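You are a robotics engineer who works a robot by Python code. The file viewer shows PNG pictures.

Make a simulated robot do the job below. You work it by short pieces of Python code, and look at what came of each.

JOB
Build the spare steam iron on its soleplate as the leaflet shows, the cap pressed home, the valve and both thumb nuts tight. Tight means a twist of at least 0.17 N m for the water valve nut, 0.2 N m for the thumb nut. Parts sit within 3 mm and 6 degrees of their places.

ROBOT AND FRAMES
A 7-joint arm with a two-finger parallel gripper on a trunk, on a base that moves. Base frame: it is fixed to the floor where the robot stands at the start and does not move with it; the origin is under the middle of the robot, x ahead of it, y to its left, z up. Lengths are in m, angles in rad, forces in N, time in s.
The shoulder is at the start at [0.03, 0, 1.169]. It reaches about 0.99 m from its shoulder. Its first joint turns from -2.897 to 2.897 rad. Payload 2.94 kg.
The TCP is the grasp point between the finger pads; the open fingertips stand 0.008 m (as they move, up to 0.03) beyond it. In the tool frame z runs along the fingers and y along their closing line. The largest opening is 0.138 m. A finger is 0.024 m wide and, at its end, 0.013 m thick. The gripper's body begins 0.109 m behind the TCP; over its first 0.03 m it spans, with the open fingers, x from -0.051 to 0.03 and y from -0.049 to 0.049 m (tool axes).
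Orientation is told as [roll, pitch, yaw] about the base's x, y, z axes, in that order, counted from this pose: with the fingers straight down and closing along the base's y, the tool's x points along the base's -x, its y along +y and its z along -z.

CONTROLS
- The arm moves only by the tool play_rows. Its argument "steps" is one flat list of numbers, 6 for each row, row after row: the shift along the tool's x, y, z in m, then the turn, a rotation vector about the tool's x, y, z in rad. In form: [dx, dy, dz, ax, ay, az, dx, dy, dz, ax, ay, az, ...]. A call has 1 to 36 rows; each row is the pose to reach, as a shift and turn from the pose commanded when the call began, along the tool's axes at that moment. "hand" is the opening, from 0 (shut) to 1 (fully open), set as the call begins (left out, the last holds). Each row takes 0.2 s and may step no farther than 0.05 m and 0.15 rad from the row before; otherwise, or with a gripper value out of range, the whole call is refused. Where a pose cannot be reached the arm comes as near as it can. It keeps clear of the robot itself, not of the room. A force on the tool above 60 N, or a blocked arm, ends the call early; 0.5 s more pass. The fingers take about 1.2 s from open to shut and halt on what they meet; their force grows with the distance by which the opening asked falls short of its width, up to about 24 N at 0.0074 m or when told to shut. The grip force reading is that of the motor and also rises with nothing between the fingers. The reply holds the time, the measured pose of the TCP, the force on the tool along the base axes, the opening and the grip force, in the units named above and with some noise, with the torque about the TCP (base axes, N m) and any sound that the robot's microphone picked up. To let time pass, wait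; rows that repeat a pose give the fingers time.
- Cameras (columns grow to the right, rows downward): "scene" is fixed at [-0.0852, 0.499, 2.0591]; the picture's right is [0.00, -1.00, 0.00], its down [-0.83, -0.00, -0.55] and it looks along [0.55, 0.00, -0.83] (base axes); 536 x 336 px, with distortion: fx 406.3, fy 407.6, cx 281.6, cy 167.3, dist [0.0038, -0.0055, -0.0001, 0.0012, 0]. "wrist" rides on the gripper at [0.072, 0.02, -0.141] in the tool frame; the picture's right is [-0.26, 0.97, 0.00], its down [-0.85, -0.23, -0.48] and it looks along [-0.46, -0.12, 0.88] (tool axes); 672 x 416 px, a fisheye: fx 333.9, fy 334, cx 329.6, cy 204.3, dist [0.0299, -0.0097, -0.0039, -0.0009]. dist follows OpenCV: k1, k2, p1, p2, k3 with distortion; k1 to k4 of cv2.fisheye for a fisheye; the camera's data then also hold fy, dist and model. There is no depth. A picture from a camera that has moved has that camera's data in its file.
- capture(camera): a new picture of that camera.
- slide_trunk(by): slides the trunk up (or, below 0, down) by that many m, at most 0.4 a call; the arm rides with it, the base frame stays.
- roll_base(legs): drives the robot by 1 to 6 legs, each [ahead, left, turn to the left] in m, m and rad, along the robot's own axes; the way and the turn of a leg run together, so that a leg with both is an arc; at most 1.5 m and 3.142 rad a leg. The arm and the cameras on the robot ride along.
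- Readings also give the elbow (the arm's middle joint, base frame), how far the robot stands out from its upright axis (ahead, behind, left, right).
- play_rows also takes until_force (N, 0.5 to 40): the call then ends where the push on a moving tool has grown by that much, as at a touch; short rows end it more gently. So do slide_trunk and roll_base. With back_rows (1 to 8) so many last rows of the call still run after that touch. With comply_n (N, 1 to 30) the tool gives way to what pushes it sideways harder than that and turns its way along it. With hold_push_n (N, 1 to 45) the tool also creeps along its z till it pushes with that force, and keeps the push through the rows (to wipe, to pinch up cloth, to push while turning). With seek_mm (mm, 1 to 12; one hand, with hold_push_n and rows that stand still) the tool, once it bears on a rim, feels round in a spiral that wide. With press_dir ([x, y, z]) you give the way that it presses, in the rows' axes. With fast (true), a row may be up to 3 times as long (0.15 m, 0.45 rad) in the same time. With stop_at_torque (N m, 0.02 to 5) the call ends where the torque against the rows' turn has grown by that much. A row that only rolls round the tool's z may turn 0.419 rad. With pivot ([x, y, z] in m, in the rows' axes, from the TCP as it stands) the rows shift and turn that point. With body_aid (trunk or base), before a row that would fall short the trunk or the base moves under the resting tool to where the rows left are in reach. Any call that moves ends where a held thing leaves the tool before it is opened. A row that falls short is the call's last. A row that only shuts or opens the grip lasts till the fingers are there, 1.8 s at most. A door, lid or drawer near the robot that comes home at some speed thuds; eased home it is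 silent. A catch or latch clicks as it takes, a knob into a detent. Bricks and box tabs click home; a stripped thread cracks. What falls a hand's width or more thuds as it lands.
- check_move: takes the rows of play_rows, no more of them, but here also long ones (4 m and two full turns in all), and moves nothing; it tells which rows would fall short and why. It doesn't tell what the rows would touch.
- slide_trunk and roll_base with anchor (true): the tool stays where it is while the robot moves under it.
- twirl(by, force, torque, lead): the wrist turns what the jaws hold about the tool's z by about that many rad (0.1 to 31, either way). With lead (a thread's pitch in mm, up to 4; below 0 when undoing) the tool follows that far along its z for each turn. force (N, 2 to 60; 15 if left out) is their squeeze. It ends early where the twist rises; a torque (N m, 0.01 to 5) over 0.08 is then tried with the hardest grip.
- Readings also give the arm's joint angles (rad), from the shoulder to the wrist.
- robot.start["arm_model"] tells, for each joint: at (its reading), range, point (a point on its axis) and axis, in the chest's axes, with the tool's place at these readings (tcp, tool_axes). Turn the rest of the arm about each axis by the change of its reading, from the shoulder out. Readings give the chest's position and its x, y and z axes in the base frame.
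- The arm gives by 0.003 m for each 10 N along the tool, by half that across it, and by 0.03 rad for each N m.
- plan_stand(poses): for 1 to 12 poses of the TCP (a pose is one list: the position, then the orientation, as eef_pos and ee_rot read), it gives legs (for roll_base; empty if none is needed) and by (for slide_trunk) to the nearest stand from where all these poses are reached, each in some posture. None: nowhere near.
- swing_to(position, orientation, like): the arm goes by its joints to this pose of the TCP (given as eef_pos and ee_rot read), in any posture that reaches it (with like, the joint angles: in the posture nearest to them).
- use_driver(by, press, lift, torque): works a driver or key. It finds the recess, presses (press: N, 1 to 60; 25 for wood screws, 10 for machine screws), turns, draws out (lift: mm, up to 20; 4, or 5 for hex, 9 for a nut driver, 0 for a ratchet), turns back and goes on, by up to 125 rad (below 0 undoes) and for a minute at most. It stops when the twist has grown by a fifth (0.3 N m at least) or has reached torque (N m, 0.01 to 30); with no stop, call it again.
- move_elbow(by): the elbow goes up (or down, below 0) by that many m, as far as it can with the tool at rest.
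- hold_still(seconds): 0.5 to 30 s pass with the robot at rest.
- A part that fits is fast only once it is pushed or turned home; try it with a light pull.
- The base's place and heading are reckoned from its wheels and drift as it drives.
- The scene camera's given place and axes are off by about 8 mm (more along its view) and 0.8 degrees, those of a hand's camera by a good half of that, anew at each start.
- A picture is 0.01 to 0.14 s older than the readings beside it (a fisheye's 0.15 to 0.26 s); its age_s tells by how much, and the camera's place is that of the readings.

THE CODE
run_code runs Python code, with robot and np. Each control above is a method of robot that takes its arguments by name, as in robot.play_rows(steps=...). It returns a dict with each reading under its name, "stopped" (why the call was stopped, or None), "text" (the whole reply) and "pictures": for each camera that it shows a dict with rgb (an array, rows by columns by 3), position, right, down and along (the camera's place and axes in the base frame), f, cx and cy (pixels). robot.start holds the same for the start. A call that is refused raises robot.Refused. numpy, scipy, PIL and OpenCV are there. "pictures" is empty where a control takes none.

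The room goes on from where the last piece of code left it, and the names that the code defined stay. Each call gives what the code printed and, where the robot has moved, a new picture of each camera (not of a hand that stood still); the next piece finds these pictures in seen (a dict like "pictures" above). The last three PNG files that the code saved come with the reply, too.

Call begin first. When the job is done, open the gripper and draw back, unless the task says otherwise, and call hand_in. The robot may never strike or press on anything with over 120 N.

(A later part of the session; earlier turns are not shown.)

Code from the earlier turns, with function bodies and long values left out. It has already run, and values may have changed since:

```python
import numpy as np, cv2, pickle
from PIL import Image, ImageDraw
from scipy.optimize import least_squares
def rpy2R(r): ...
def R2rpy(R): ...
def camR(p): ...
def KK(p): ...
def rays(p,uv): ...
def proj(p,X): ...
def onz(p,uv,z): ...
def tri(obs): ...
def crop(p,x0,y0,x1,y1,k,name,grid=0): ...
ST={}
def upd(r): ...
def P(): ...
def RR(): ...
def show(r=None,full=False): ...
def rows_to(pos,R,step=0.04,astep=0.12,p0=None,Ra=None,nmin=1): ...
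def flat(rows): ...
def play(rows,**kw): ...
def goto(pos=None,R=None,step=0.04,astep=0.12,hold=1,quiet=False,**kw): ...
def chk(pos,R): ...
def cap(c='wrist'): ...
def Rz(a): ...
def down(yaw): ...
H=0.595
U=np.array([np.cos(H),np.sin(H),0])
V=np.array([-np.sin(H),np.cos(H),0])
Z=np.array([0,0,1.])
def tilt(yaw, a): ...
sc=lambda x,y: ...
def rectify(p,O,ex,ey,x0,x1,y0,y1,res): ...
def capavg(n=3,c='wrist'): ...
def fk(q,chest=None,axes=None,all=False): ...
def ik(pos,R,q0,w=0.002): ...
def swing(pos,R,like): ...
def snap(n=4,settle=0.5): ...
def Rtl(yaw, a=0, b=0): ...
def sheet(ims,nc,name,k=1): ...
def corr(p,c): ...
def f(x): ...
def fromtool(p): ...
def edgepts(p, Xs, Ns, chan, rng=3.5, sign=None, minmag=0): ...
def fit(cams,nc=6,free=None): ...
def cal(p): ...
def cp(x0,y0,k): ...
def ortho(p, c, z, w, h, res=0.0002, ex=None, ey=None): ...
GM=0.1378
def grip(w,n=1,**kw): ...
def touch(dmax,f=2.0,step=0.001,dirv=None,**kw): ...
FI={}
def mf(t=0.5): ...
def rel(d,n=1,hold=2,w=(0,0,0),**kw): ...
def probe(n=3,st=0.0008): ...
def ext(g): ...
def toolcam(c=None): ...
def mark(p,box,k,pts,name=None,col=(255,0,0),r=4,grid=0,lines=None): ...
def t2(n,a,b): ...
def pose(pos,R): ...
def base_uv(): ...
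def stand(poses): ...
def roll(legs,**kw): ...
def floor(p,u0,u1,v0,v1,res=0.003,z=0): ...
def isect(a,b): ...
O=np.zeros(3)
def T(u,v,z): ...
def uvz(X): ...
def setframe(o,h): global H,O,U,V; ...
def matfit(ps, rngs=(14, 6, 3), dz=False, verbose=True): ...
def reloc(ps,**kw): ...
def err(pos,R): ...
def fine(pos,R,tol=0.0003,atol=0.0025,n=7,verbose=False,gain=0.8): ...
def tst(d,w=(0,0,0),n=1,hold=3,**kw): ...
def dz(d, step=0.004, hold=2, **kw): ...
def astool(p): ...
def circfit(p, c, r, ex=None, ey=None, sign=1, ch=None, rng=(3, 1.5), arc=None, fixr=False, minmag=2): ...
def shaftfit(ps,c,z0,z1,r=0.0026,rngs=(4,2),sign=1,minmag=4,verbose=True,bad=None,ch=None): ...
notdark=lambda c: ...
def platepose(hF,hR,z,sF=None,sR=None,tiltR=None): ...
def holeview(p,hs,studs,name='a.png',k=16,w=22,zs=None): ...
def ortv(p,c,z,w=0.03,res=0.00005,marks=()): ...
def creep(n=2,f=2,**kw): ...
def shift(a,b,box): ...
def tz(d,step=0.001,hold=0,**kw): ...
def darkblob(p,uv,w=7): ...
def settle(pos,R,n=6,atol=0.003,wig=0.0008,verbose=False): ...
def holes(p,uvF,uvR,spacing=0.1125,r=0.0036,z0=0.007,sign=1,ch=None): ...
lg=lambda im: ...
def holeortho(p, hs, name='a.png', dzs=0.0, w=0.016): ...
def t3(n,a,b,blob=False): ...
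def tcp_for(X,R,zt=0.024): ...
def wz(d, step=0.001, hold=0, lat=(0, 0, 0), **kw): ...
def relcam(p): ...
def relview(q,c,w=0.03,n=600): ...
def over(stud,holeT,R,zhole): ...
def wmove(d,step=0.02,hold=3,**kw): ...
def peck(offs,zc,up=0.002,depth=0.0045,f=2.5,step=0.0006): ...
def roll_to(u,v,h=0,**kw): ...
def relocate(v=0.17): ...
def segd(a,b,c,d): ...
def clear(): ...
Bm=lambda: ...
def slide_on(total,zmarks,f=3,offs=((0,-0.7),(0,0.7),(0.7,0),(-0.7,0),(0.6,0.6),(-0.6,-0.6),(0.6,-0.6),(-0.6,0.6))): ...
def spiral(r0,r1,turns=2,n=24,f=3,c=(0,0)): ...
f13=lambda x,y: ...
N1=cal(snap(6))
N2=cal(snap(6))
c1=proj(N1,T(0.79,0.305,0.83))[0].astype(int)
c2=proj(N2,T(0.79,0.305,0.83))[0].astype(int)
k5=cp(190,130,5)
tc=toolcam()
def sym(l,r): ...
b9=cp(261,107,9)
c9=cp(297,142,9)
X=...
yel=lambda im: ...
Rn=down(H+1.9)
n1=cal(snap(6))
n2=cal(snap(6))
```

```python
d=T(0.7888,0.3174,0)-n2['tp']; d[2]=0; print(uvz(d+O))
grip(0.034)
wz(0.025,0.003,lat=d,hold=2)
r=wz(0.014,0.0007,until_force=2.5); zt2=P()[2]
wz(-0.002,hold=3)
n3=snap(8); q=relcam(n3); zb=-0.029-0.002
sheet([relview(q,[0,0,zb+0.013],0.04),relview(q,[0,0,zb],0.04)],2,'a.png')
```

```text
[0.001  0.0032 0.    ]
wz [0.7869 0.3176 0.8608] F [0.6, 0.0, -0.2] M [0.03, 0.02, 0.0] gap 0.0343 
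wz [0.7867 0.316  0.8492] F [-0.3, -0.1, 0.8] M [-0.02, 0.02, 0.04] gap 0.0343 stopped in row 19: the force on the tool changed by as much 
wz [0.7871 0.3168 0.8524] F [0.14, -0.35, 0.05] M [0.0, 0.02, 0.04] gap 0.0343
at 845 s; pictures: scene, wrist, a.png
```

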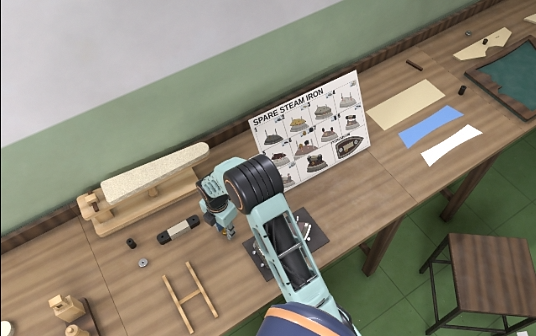

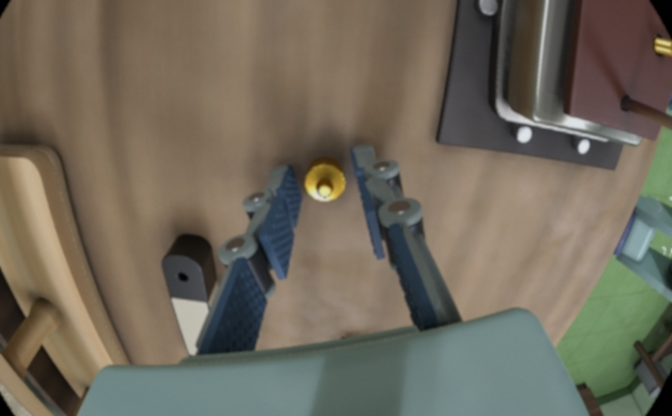

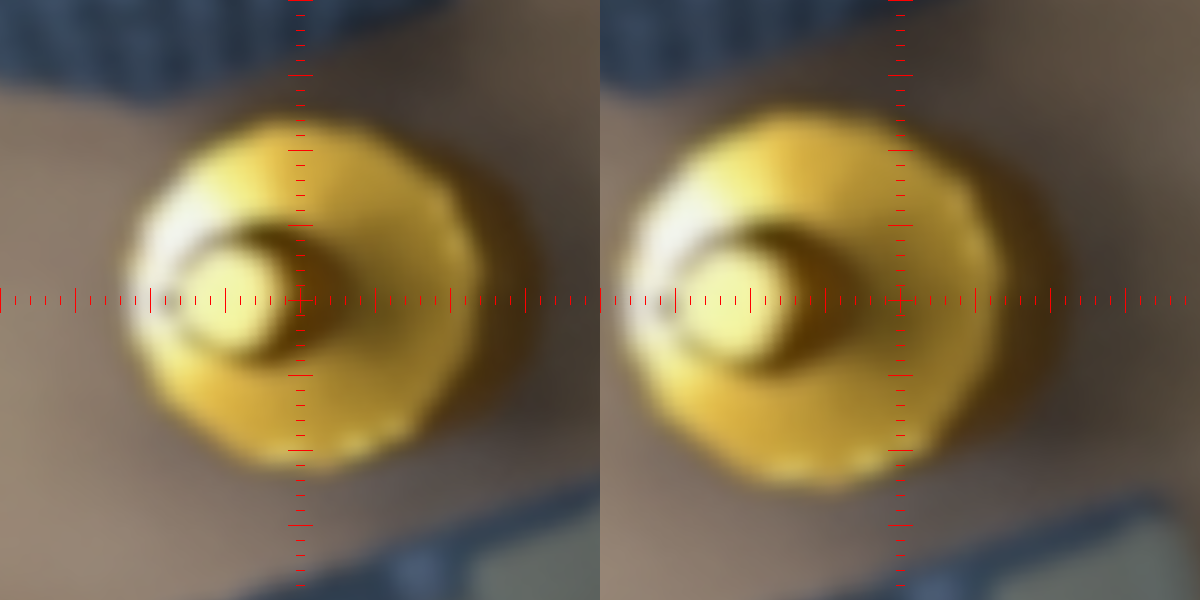

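```python
r=grip(0.0,5); show(r)
n4=snap(8); q=relcam(n4); i1=relview(q,[0,0,zb+0.0125],0.04)
wz(-0.03,0.005); wz(-0.12,0.02)
SV=np.array([0.6295,0.204]); ZV=0.893
Rn=down(H+1.9)
tgt=T(SV[0],SV[1],ZV+0.0315+0.045)
goto(T(0.70,0.22,1.02),Rn,quiet=True)
goto(tgt+Z*0.05,Rn,step=0.02,quiet=True)
goto(tgt,Rn,step=0.01,quiet=True,until_force=3); settle(tgt,Rn,n=4); print(ST['joint angles'],uvz(P()))
n5=snap(8); q=relcam(n5); i2=relview(q,[0,0,zb+0.0125],0.04); i3=relview(q,[0,0,ZV-tgt[2]],0.04)
sheet([i1,i2,i3],3,'a.png')
```

```text
t 846.4 pos [0.4761, 0.7019, 0.8523] rot [0.002, 0.002, 2.487] F [0.3, -0.2, -0.1] M [0.03, -0.04, 0.02] gap 0.0223 gf 24.6 stop None
    mean force: [0.11, -0.09, -0.03] | joints allow a turn about the tool's z of: [5.76, -1.92]
wz [0.7883 0.3159 0.8822] F [0.6, 0.2, -0.3] M [-0.01, 0.02, 0.02] gap 0.0223 
wz [0.7876 0.318  1.0022] F [0.1, -0.8, 0.1] M [0.03, 0.01, 0.03] gap 0.0223 
settled; rot err [0.6 0.8 0.3] res [1.   0.95 0.45]
[0.408, 0.251, 0.105, 2.299, -0.049, 0.593, -2.154] [0.6292 0.2053 0.9676]
at 859 s; pictures: scene, wrist, a.png
```

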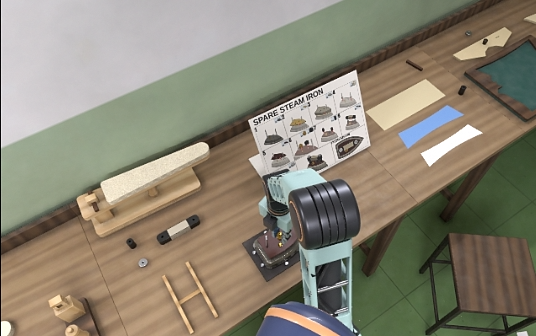

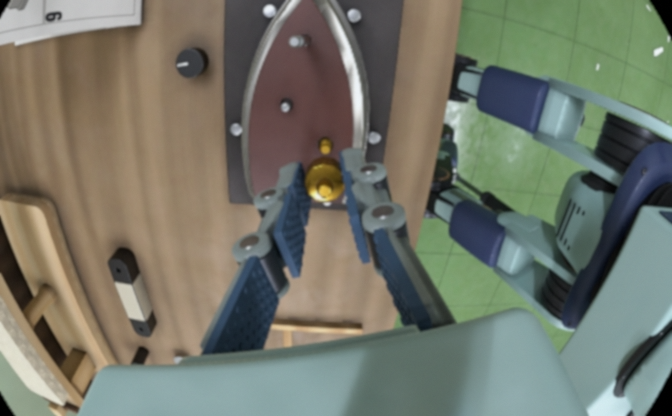

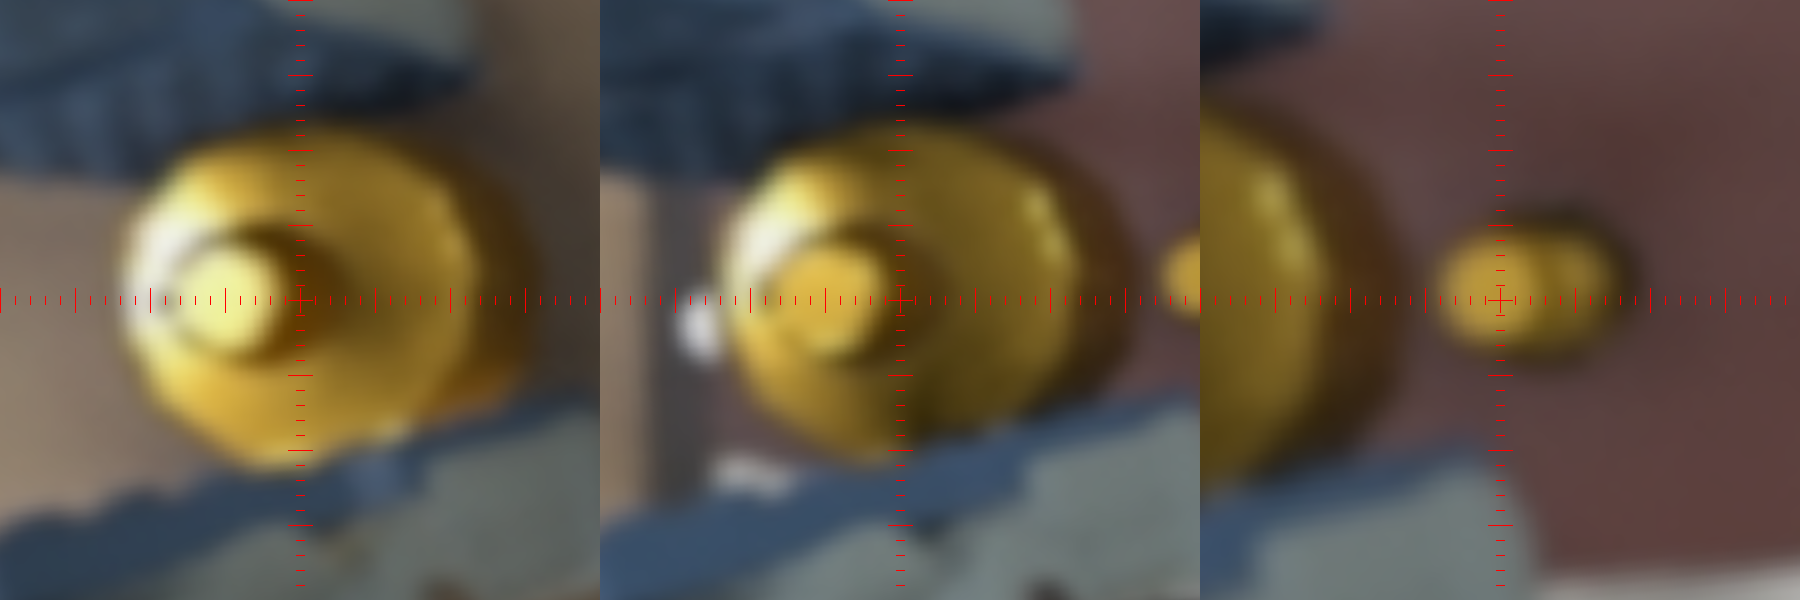

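```python
r=wz(0.036,0.003,lat=U*0.0007+V*0.0003,until_force=3)
p=snap(8); q=relcam(p); zz=P()[2]
i1=relview(q,[0.6605-0.6295,0.1748-0.204,0.891-zz],0.02)
r=wz(0.018,0.0006,until_force=2.5); print(mf())
p=snap(8); q=relcam(p); zz=P()[2]
sheet([i1,relview(q,[0.6605-0.6295,0.1748-0.204,0.891-zz],0.02),relview(relcam(n5),[0.6605-0.6295,0.1748-0.204,0.891-0.9688],0.02)],3,'a.png')
```

```text
wz [0.631  0.2044 0.9322] F [0.3, 0.4, -0.4] M [-0.01, -0.01, -0.03] gap 0.0223 
wz [0.6301 0.2038 0.925 ] F [0.0, -0.8, 0.3] M [-0.01, 0.03, 0.01] gap 0.0223 stopped in row 15: the force on the tool changed by as much 
[-0.14  0.22  0.6 ]
at 867 s; pictures: scene, wrist, a.png
```

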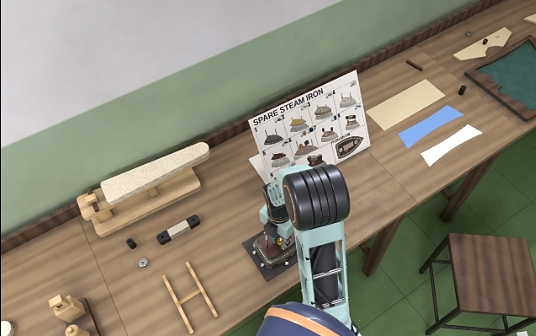

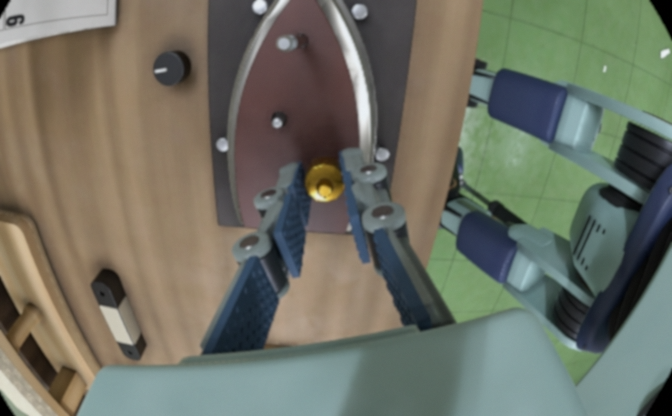

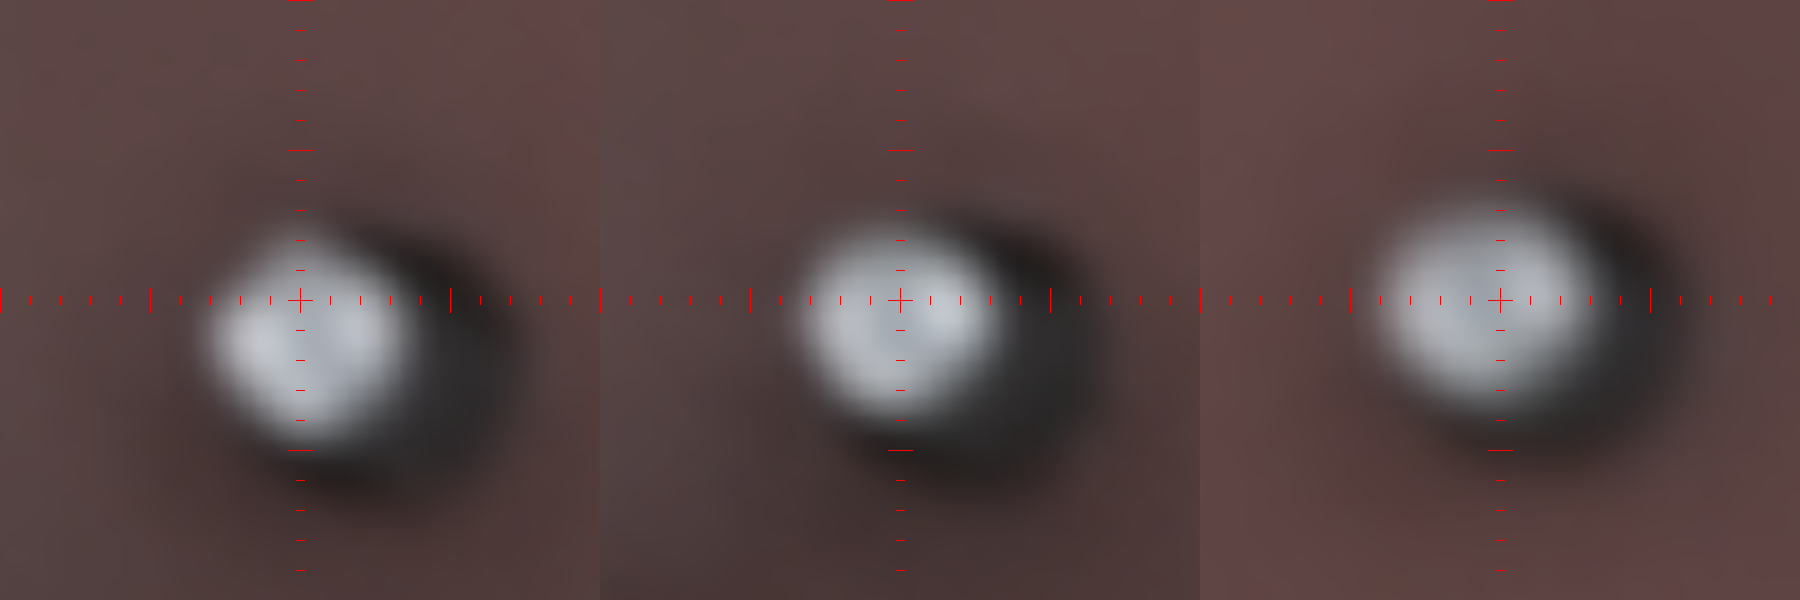

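```python
def yaw(): return (R2rpy(RR())[2]-H+np.pi)%(2*np.pi)-np.pi
def turn(a,step=0.12,hold=2,dzz=0.0,**kw):
    n=max(1,int(np.ceil(abs(a)/step))); rows=[[0,0,dzz*(i+1)/n,0,0,a*(i+1)/n] for i in range(n)]
    r=play(rows+[rows[-1]]*hold,**kw)
    print('turn',np.round(uvz(P()),4),'yaw',round(yaw(),3),'F',r.get('mean force',r['wrist_force']),'M',r['moment'],'gap',r['finger_gap'],(r['stopped'] or '')[:80],extra(r)); return r
def extra(r):
    known=('time','eef_pos','ee_rot','wrist_force','moment','finger_gap','grip_force','joint','elbow','trunk travel','robot x','stands out','chest','mean force','stopped in')
    return ' | '.join(l for l in r['text'].split('\n') if not l.startswith(known))
def fm(n=6):
    a=[]
    for i in range(n):
        r=upd(robot.hold_still(seconds=0.5)); a.append(np.r_[r['mean force'],r['moment']])
    return np.round(np.mean(a,0),3)
r=creep(4,f=5); print(extra(r),fm(2))
r=turn(1.65,hold_push_n=5,stop_at_torque=0.2); print(fm(3))
p=snap(6); crop(p,220,80,440,280,5,'a.png')
```

```text
creep [0.6301 0.2038 0.925 ] d [0. 0. 0.] F [-0.22, -0.1, 3.59] M [-0.01, 0.02, 0.0] None
 [-0.38  -0.1    2.645  0.     0.055 -0.01 ]
turn [0.6298 0.2048 0.9173] yaw 0.25 F [-0.97, 2.52, 4.73] M [0.05, 0.0, 0.03] gap 0.0223  
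[-0.62   2.823  2.793  0.07   0.007 -0.007]
at 875 s; pictures: scene, wrist, a.png
```

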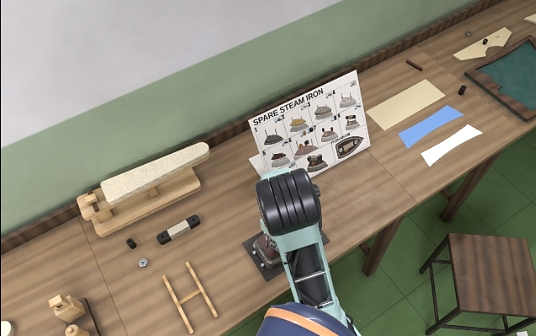

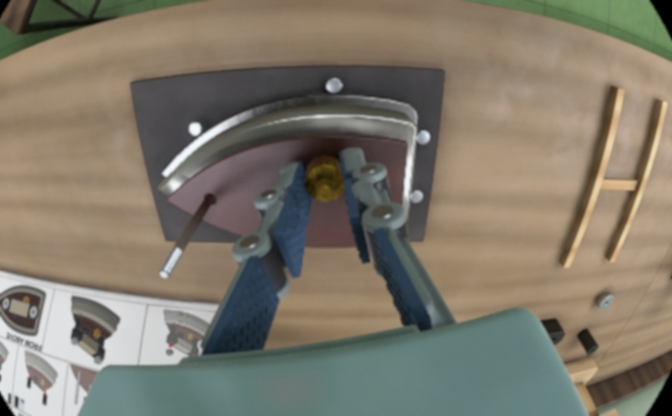

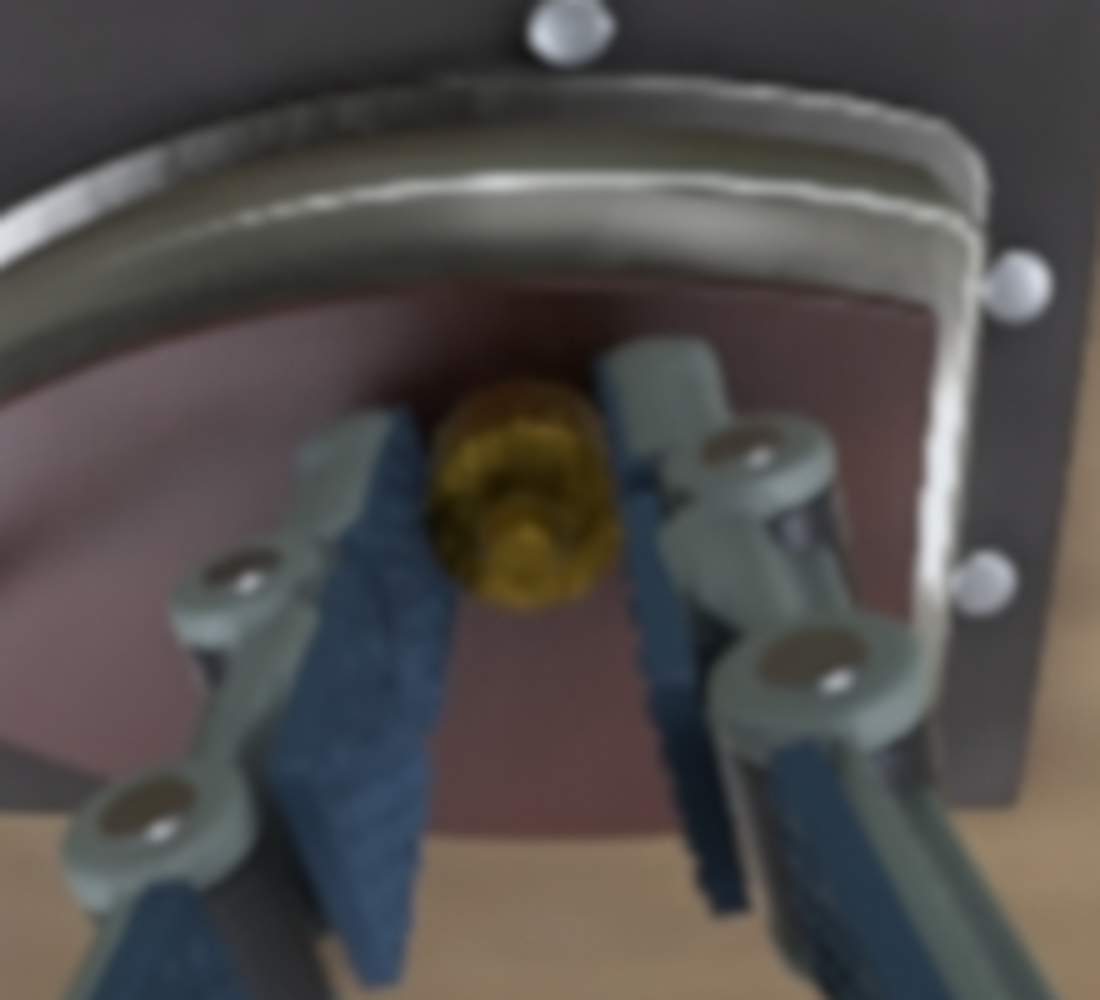

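```python
r=tz(-0.0015,0.0005,hold=3)
r=tz(-0.0012,0.0004,hold=3); print(fm(2))
r=tz(0.0012,0.0006,hold=3)
```

```text
tz [0.6297 0.2047 0.9173] F [0.1, 3.28, 0.26] M [0.07, 0.02, 0.0] gap 0.0223 
tz [0.6298 0.2048 0.9173] F [0.34, 2.94, -5.4] M [0.12, -0.02, -0.01] gap 0.0223 
[ 0.43   3.105 -5.32   0.11  -0.01   0.035]
tz [0.6297 0.2047 0.9173] F [-0.64, 3.06, 0.24] M [0.1, 0.01, 0.04] gap 0.0223
at 880 s; pictures: scene, wrist
```

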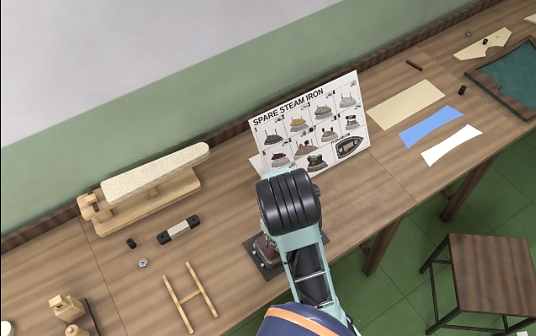

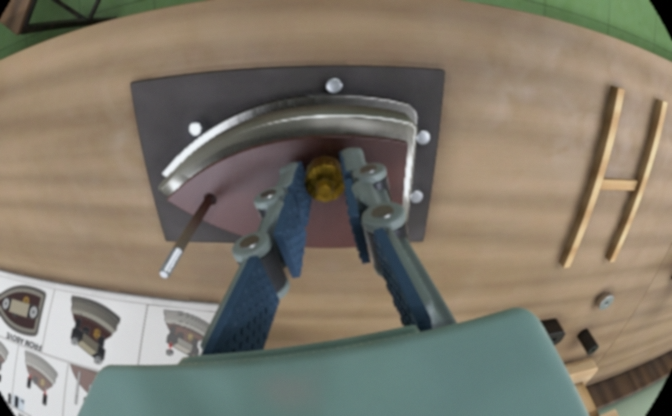

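```python
def stroke(yhi,ylo,wopen,tq=0.12,push=3,step=0.14):
    F=np.array(ST.get('mean force',ST['wrist_force'])); 
    lat=np.r_[F[:2],0]/9000 if np.hypot(*F[:2])>1.5 else np.zeros(3)
    up_=max(0,F[2])/3500
    play([list(np.r_[RR().T@(lat+Z*up_),0,0,0])]); grip(wopen,2)
    a=yaw()-yhi; n=int(np.ceil(abs(a)/0.3)); r=play([[0,0,0,0,0,a*(i+1)/n] for i in range(n)]+[[0,0,0,0,0,a]],until_force=None) if False else play([[0,0,0,0,0,a*(i+1)/n] for i in range(n)]+[[0,0,0,0,0,a]])
    if r['stopped']: show(r); return r
    grip(0.0,3)
    return turn(yaw()-ylo,step=step,hold_push_n=push,stop_at_torque=tq)
for i in range(5):
    r=stroke(1.88,0.28,0.031)
    if r['stopped']: break
```

```text
turn [0.6291 0.2041 0.9165] yaw 0.274 F [-2.08, 0.18, 3.81] M [-0.03, 0.0, 0.05] gap 0.0228  
turn [0.6288 0.2049 0.9164] yaw 0.284 F [0.28, 0.11, 2.83] M [-0.04, 0.0, 0.01] gap 0.0228  
turn [0.6292 0.2052 0.9155] yaw 0.271 F [-0.51, 0.37, 2.75] M [0.04, 0.01, 0.01] gap 0.0232  
turn [0.6282 0.2039 0.9141] yaw 0.279 F [-0.37, -0.06, 2.93] M [0.03, 0.01, 0.0] gap 0.0226  
turn [0.6305 0.2044 0.9141] yaw 0.272 F [-0.3, 0.29, 2.73] M [-0.02, -0.02, 0.02] gap 0.0222
at 914 s; pictures: scene, wrist
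```

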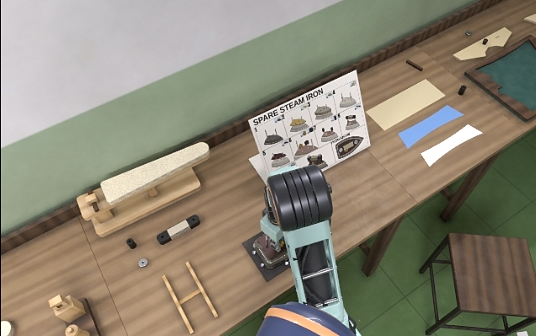

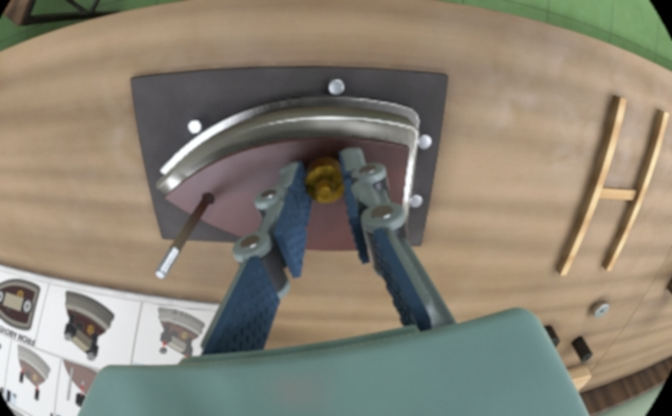

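```python
def stroke(yhi,ylo,wopen,zmin,tq=0.12,push=3,step=0.14):
    F=np.array(ST.get('mean force',ST['wrist_force'])); 
    lat=np.r_[F[:2],0]/9000 if np.hypot(*F[:2])>1.5 else np.zeros(3)
    up_=max(0,F[2])/3500
    play([list(np.r_[RR().T@(lat+Z*up_),0,0,0])]); grip(wopen,2)
    lift=max(0,zmin-P()[2])
    a=yaw()-yhi; n=int(np.ceil(abs(a)/0.3)); r=play([[0,0,-lift,0,0,a*(i+1)/n] for i in range(n)]+[[0,0,-lift,0,0,a]])
    if r['stopped']: show(r); return r
    grip(0.0,3)
    return turn(yaw()-ylo,step=step,hold_push_n=push,stop_at_torque=tq)
for i in range(7):
    r=stroke(1.88,0.28,0.031,0.9135)
    if r['stopped']: break
print(fm(4))
p=snap(6); crop(p,220,80,440,280,5,'a.png')
```

```text
turn [0.6309 0.205  0.9133] yaw 0.275 F [-0.22, -0.07, 3.11] M [-0.02, 0.05, 0.0] gap 0.0226  
turn [0.6286 0.2053 0.912 ] yaw 0.275 F [-0.9, -1.23, 3.19] M [0.01, -0.05, 0.01] gap 0.0223  
turn [0.6303 0.2048 0.9131] yaw 0.275 F [0.04, 1.27, 2.76] M [0.0, -0.01, 0.0] gap 0.0222  
turn [0.6303 0.2048 0.9129] yaw 0.283 F [0.35, -0.25, 2.64] M [0.04, 0.04, 0.0] gap 0.0226  
turn [0.6301 0.2047 0.9134] yaw 0.283 F [-2.2, 0.74, 2.55] M [0.0, -0.02, 0.06] gap 0.0231  
turn [0.6301 0.2047 0.9133] yaw 0.278 F [0.13, -0.22, 2.88] M [-0.01, 0.01, 0.03] gap 0.0224  
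turn [0.63   0.2047 0.9132] yaw 0.272 F [0.03, -0.1, 2.61] M [-0.02, -0.05, 0.05] gap 0.0229  
[ 0.708 -0.182  2.815 -0.002  0.022  0.002]
at 965 s; pictures: scene, wrist, a.png
```

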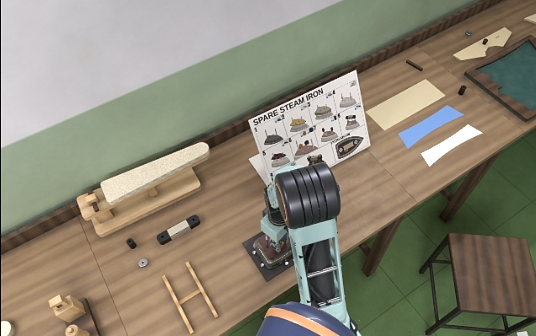

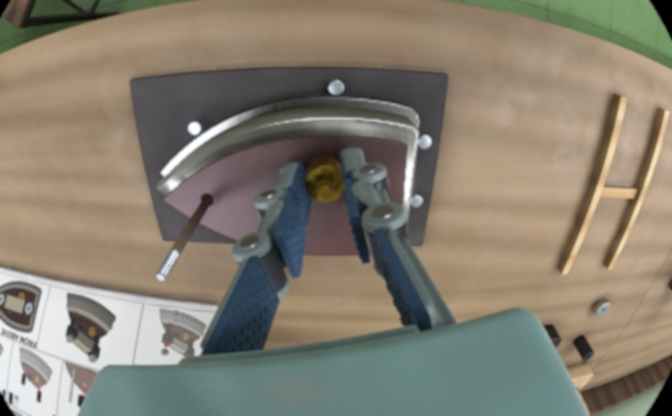

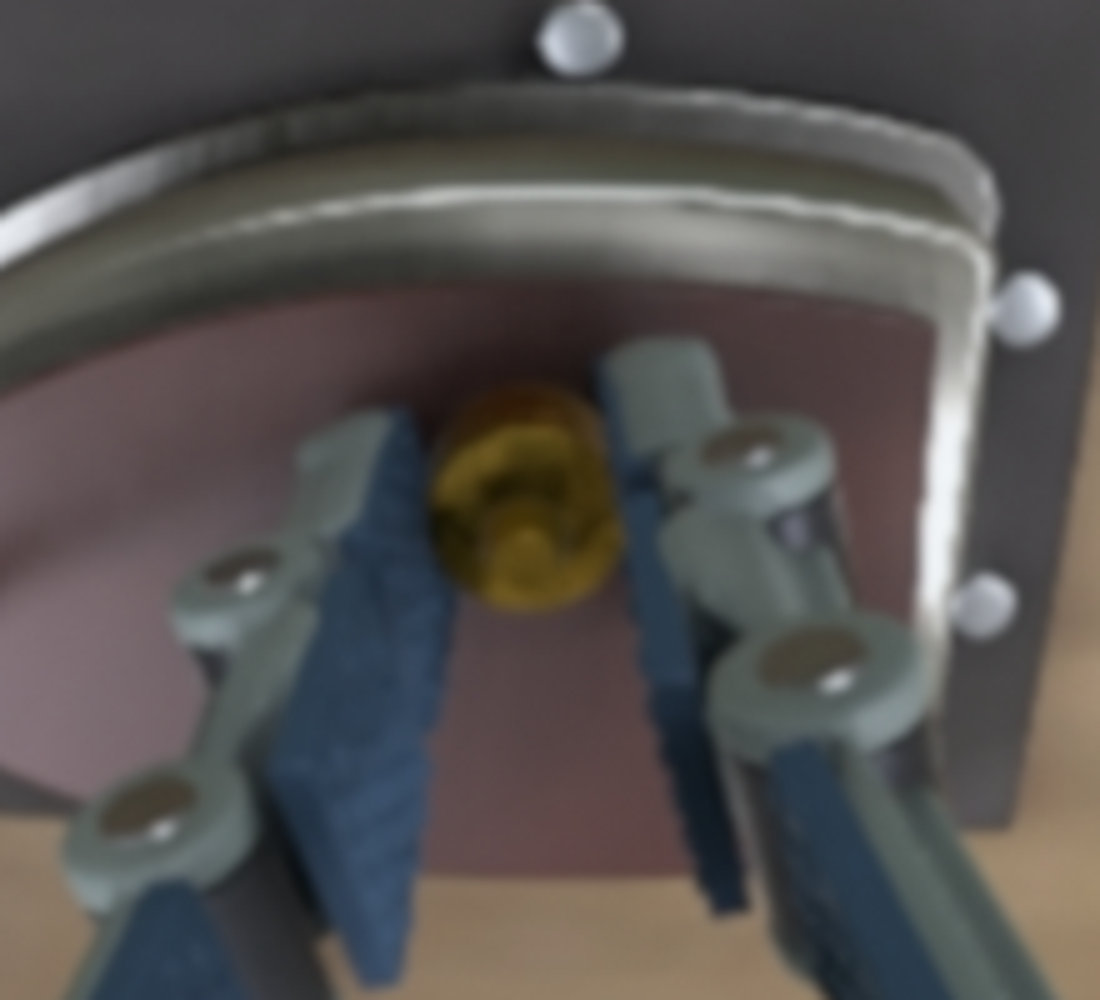

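```python
pv=cal(p)
play([list(np.r_[RR().T@(Z*0.0008),0,0,0])]); grip(0.031,2)
turn(yaw()-1.08,step=0.3)
tz(-0.09,0.01,hold=2); grip(0.1)
goto(T(0.66,0.18,1.01),down(H),astep=0.14,quiet=True); a1=cal(snap(8))
goto(T(0.60,0.18,1.0),Rtl(H,0.3),astep=0.14,quiet=True); a2=cal(snap(8)); print(ST['joint angles'])
sheet([ortho(q,(0.65,0.18),0.8808,0.22,0.13,0.0002) for q in (pv,a1)],1,'a.png')
c=proj(a2,T(0.64,0.19,0.88))[0].astype(int); crop(a2,c[0]-130,max(0,c[1]-80),c[0]+130,max(0,c[1]-80)+160,6,'b.png')
```

```text
turn [0.6299 0.2043 0.9133] yaw 1.087 F [-0.43, 0.16, 0.52] M [0.0, 0.01, -0.02] gap 0.0309  
tz [0.6285 0.2052 1.0037] F [-0.38, 0.0, 0.41] M [-0.01, 0.02, -0.02] gap 0.0309 
[0.611, -0.002, 0.08, 2.553, 0.419, 0.36, -0.895]
at 975 s; pictures: scene, wrist, a.png, b.png
```

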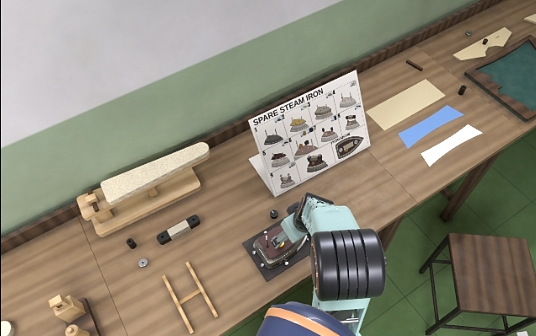

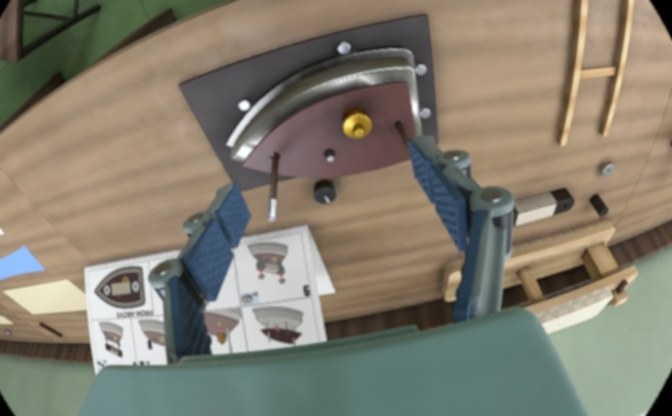

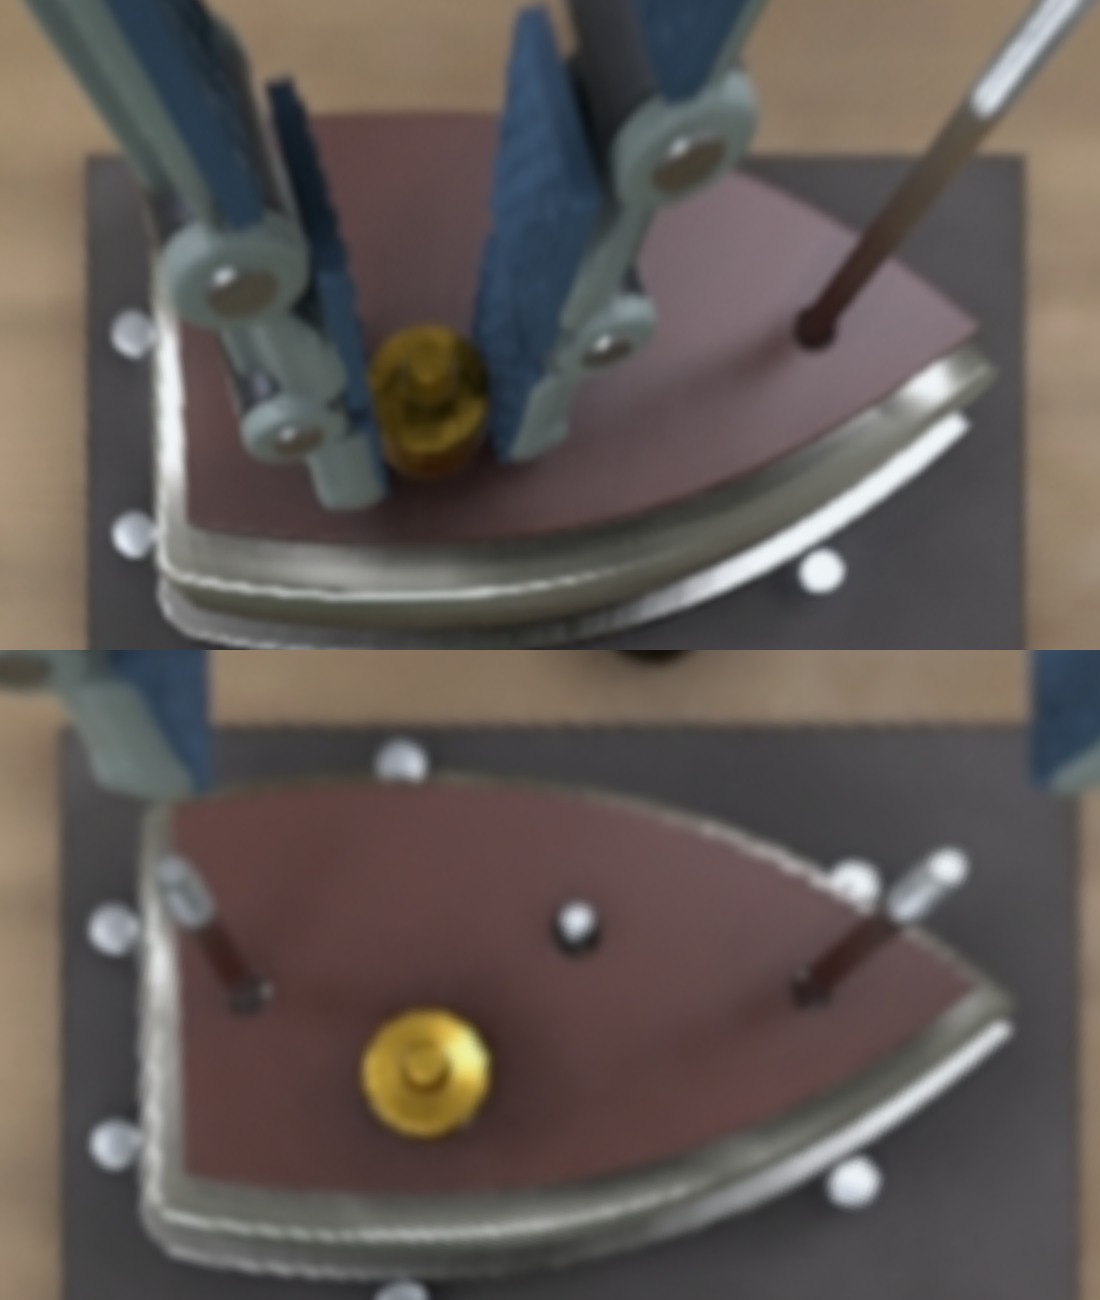

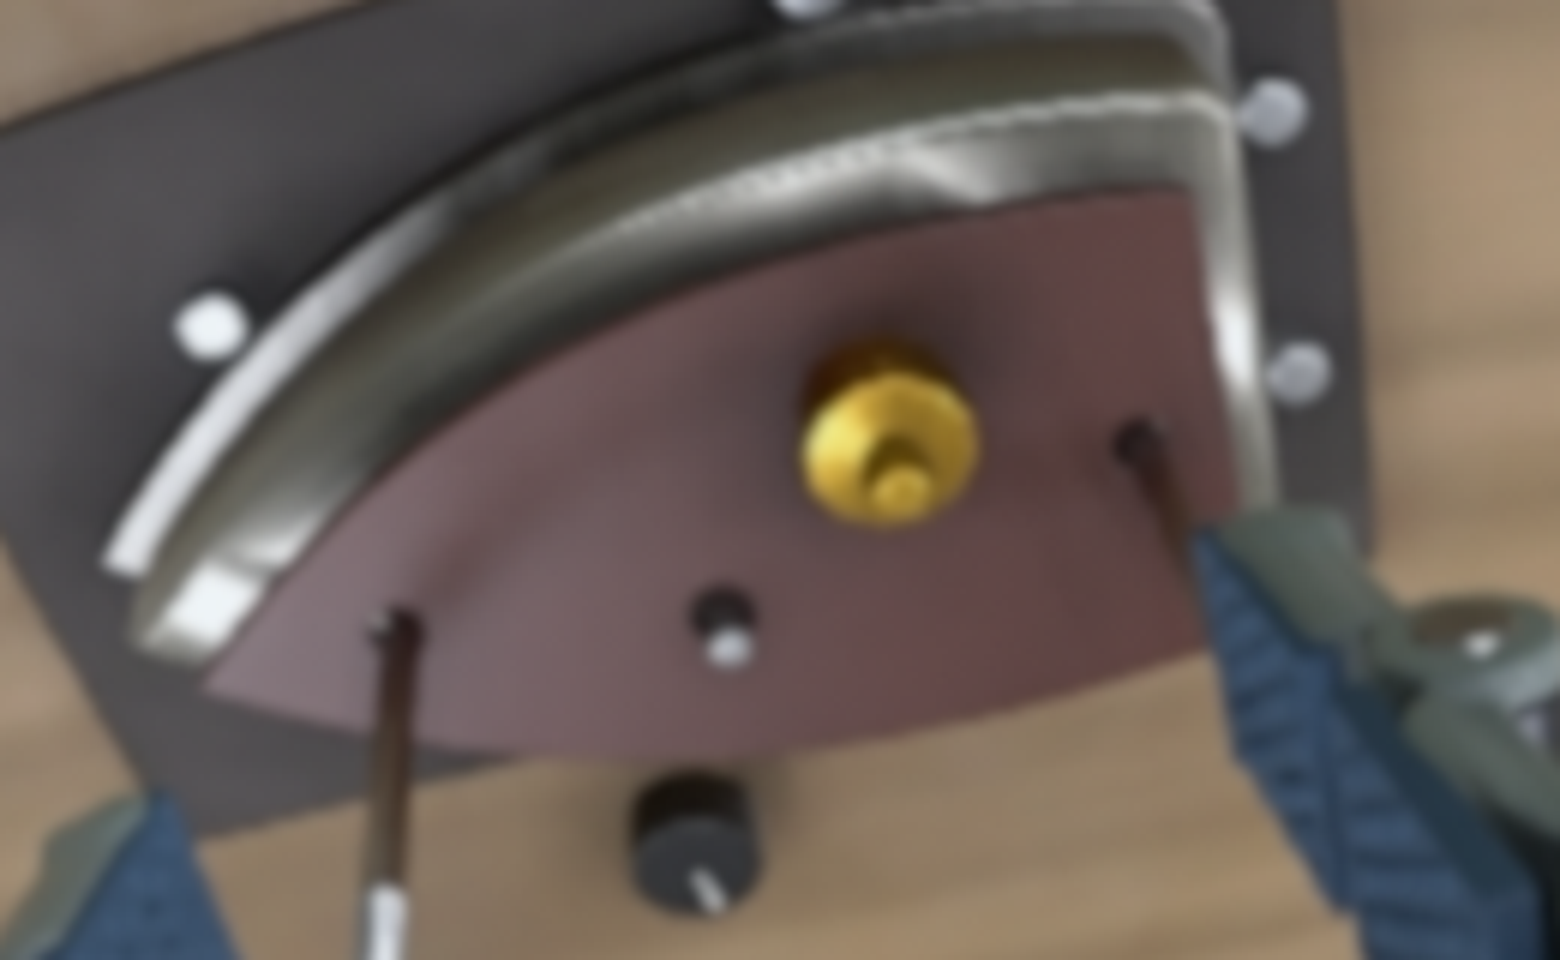

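```python
grip(GM)
goto(T(0.68,0.30,1.05),down(H-0.5),astep=0.14,quiet=True)
Rs=Rtl(H-np.pi/2,0.95)
print(chk(T(0.66,0.36,1.0),Rs))
goto(T(0.66,0.36,1.0),Rs,astep=0.12,quiet=True)
print(chk(T(0.63,0.315,0.905),Rs))
goto(T(0.63,0.315,0.905),Rs,step=0.01,until_force=4); print(ST['joint angles'])
s1=cal(snap(10)); print(uvz(s1['position']))
def side(p,v,name,u0=0.58,u1=0.72,z0=0.82,z1=0.93,res=0.0001):
    im=rectify(p,T(0,v,0),-U,Z,-u1,-u0,z0,z1,res); I=Image.fromarray(im); d=ImageDraw.Draw(I)
    for z in np.arange(z0,z1,0.01): d.line([0,(z1-z)/res,25,(z1-z)/res],fill=(255,0,0)); d.text((27,(z1-z)/res-5),'%.2f'%z,fill=(255,0,0))
    I.save(name)
side(s1,0.254,'a.png')
```

```text
every row is in reach
every row is in reach
t 984.9 pos [0.3478, 0.6132, 0.9063] rot [-0.006, -0.947, -0.977] F [0.3, 0.4, -0.3] M [-0.01, 0.02, -0.06] gap 0.1378 gf 0.1 stop None
    joints allow a turn about the tool's z of: [1.745, -6.283]
[-0.469, 0.815, 0.14, 2.082, -0.923, 1.173, 2.971]
[0.6535 0.4839 0.9322]
at 985 s; pictures: scene, wrist, a.png
```

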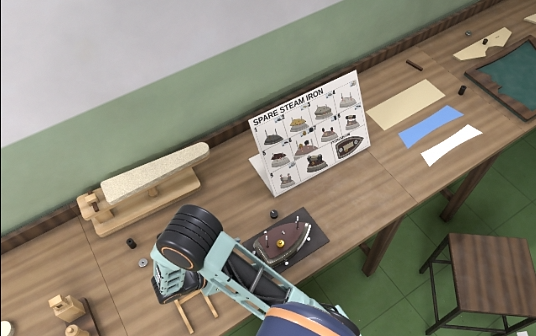

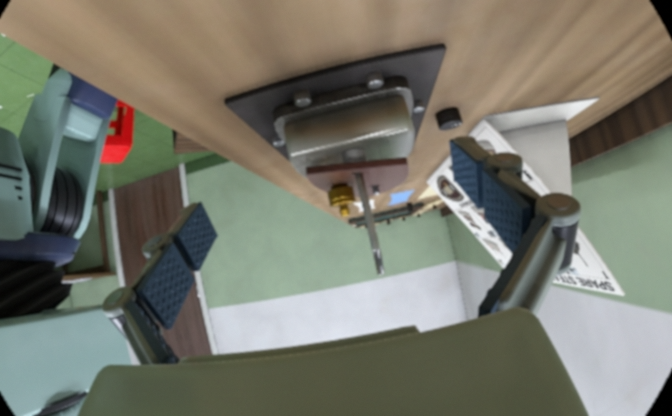

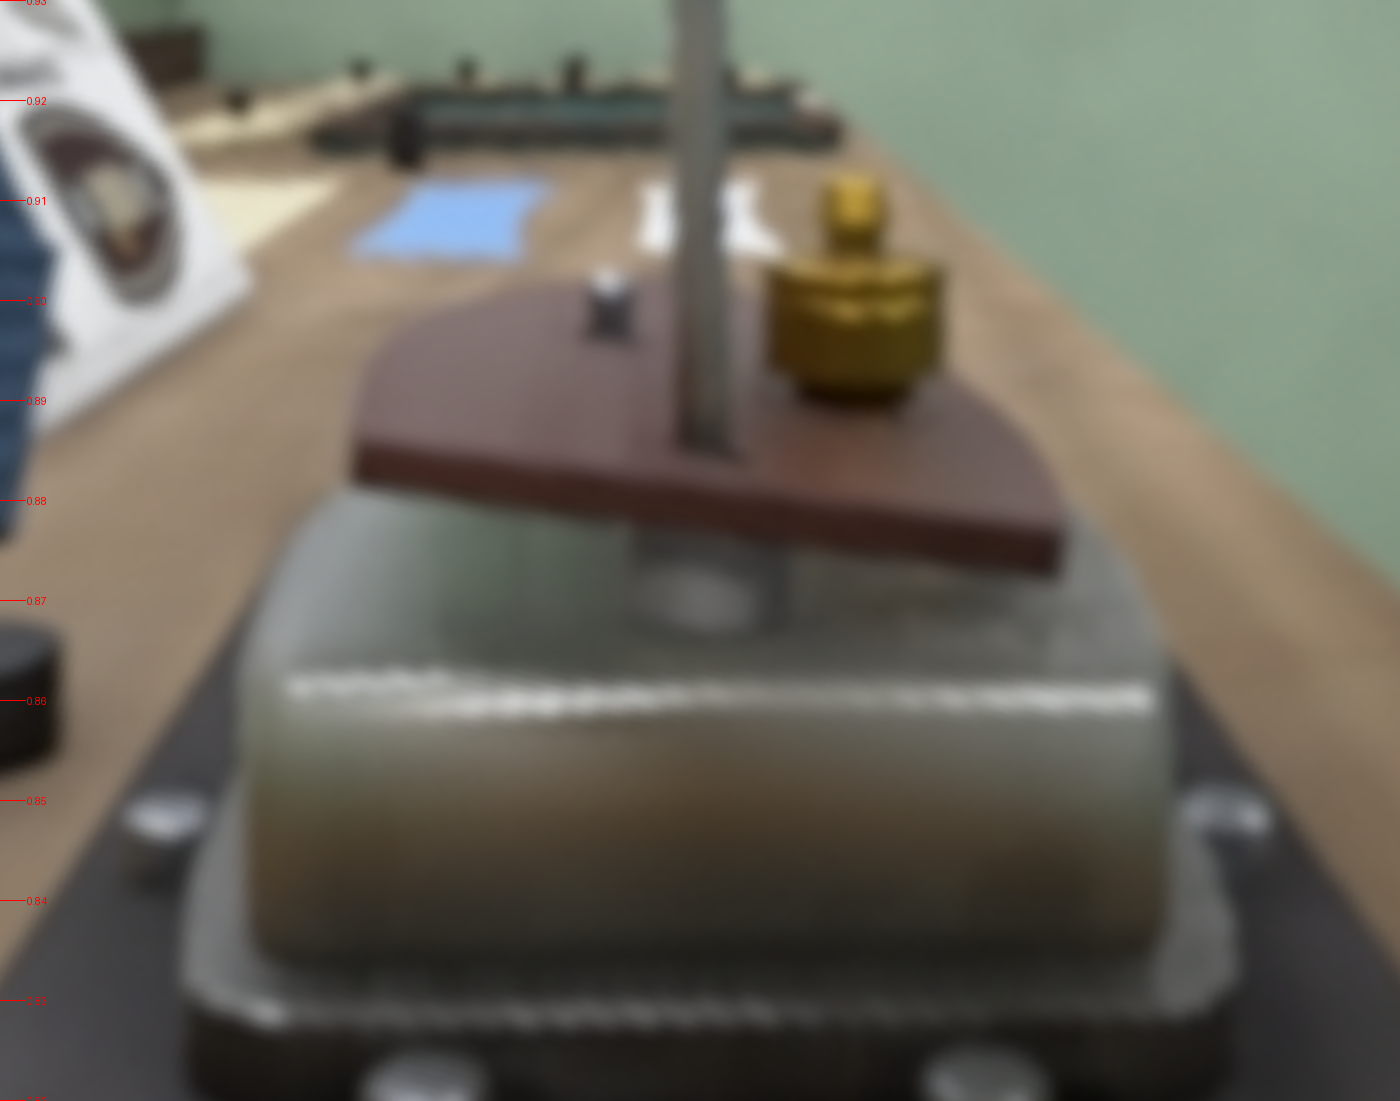

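```python
goto(T(0.66,0.36,1.0),Rs,step=0.02,quiet=True)
goto(T(0.66,0.28,1.05),down(H-0.3),astep=0.12,quiet=True)
SV=np.array([0.6298,0.2046])
goto(T(SV[0],SV[1],1.01),down(H+1.08),astep=0.14,quiet=True); grip(0.032)
settle(T(SV[0],SV[1],1.0),down(H+1.08),n=3); print(ST['joint angles'])
wz(0.065,0.004,until_force=3)
settle(T(SV[0],SV[1],0.934),down(H+1.08),n=4)
wz(0.0185,0.002,until_force=3,hold=2)
p=snap(6); q=relcam(p); i1=relview(q,[0,0,0.8945-0.9155],0.04); sheet([i1],1,'a.png')
```

```text
settled; rot err [-2.3  2.8  1.3] res [ 0.   0.  -0.6]
[0.511, 0.185, 0.215, 2.276, -0.059, 0.684, -1.319]
wz [0.6299 0.2043 0.9346] F [-0.4, 0.9, -1.1] M [0.06, 0.01, 0.01] gap 0.0317 
settled; rot err [-3.2  1.7 -0.7] res [-1.1   0.1   0.15]
wz [0.6309 0.205  0.9154] F [-0.39, -0.19, -0.42] M [-0.04, 0.0, 0.0] gap 0.0317
at 1016 s; pictures: scene, wrist, a.png
```

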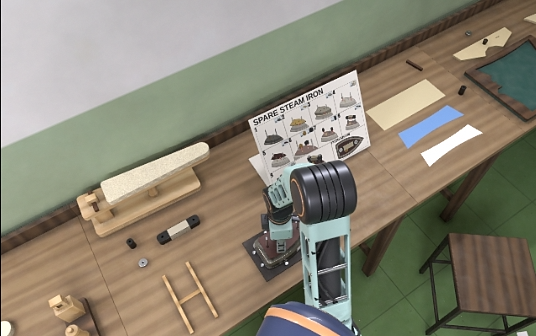

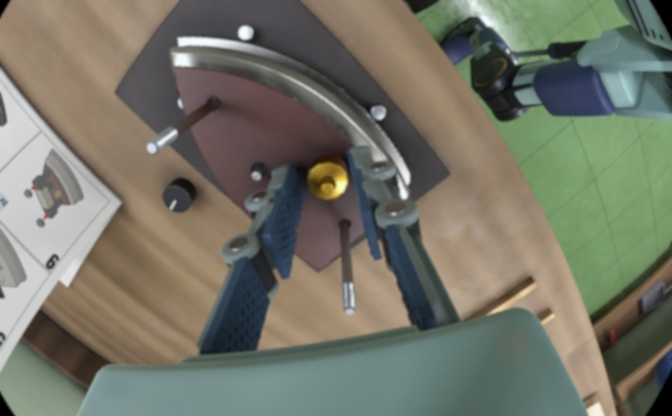

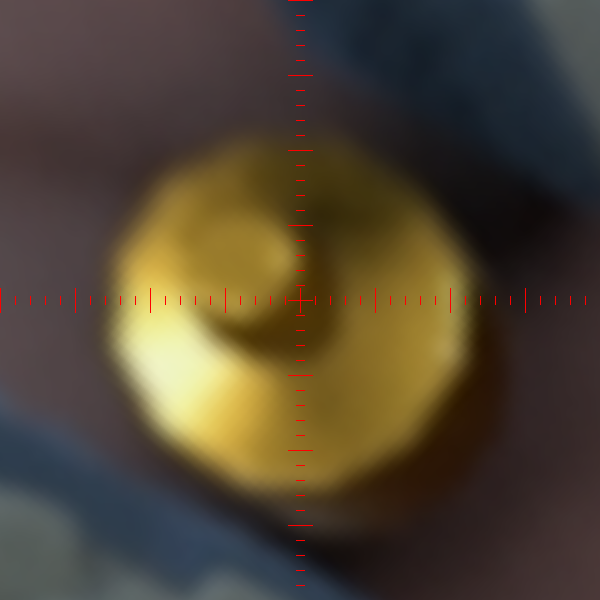

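```python
wmove([-0.0009,0.0006,0]); pa=snap(6)
grip(0.0,3); print(fm(2))
r=turn(0.8,step=0.07,stop_at_torque=0.1); print(fm(4))
grip(0.031,2); turn(yaw()-1.085,step=0.3); pb=snap(6)
sheet([mark(q,(150,20,430,290),3,[]) for q in (pa,pb)],2,'a.png')
```

```text
[-1.375 -0.21   0.12   0.     0.025 -0.015]
turn [0.63   0.2046 0.9145] yaw 0.281 F [-0.36, 0.06, 0.13] M [0.05, -0.04, -0.02] gap 0.0226  
[-0.495 -0.04  -3.038 -0.015 -0.025 -0.02 ]
turn [0.6286 0.2042 0.9146] yaw 1.088 F [0.18, -0.15, -0.05] M [0.01, -0.03, 0.0] gap 0.0306
at 1029 s; pictures: scene, wrist, a.png
```

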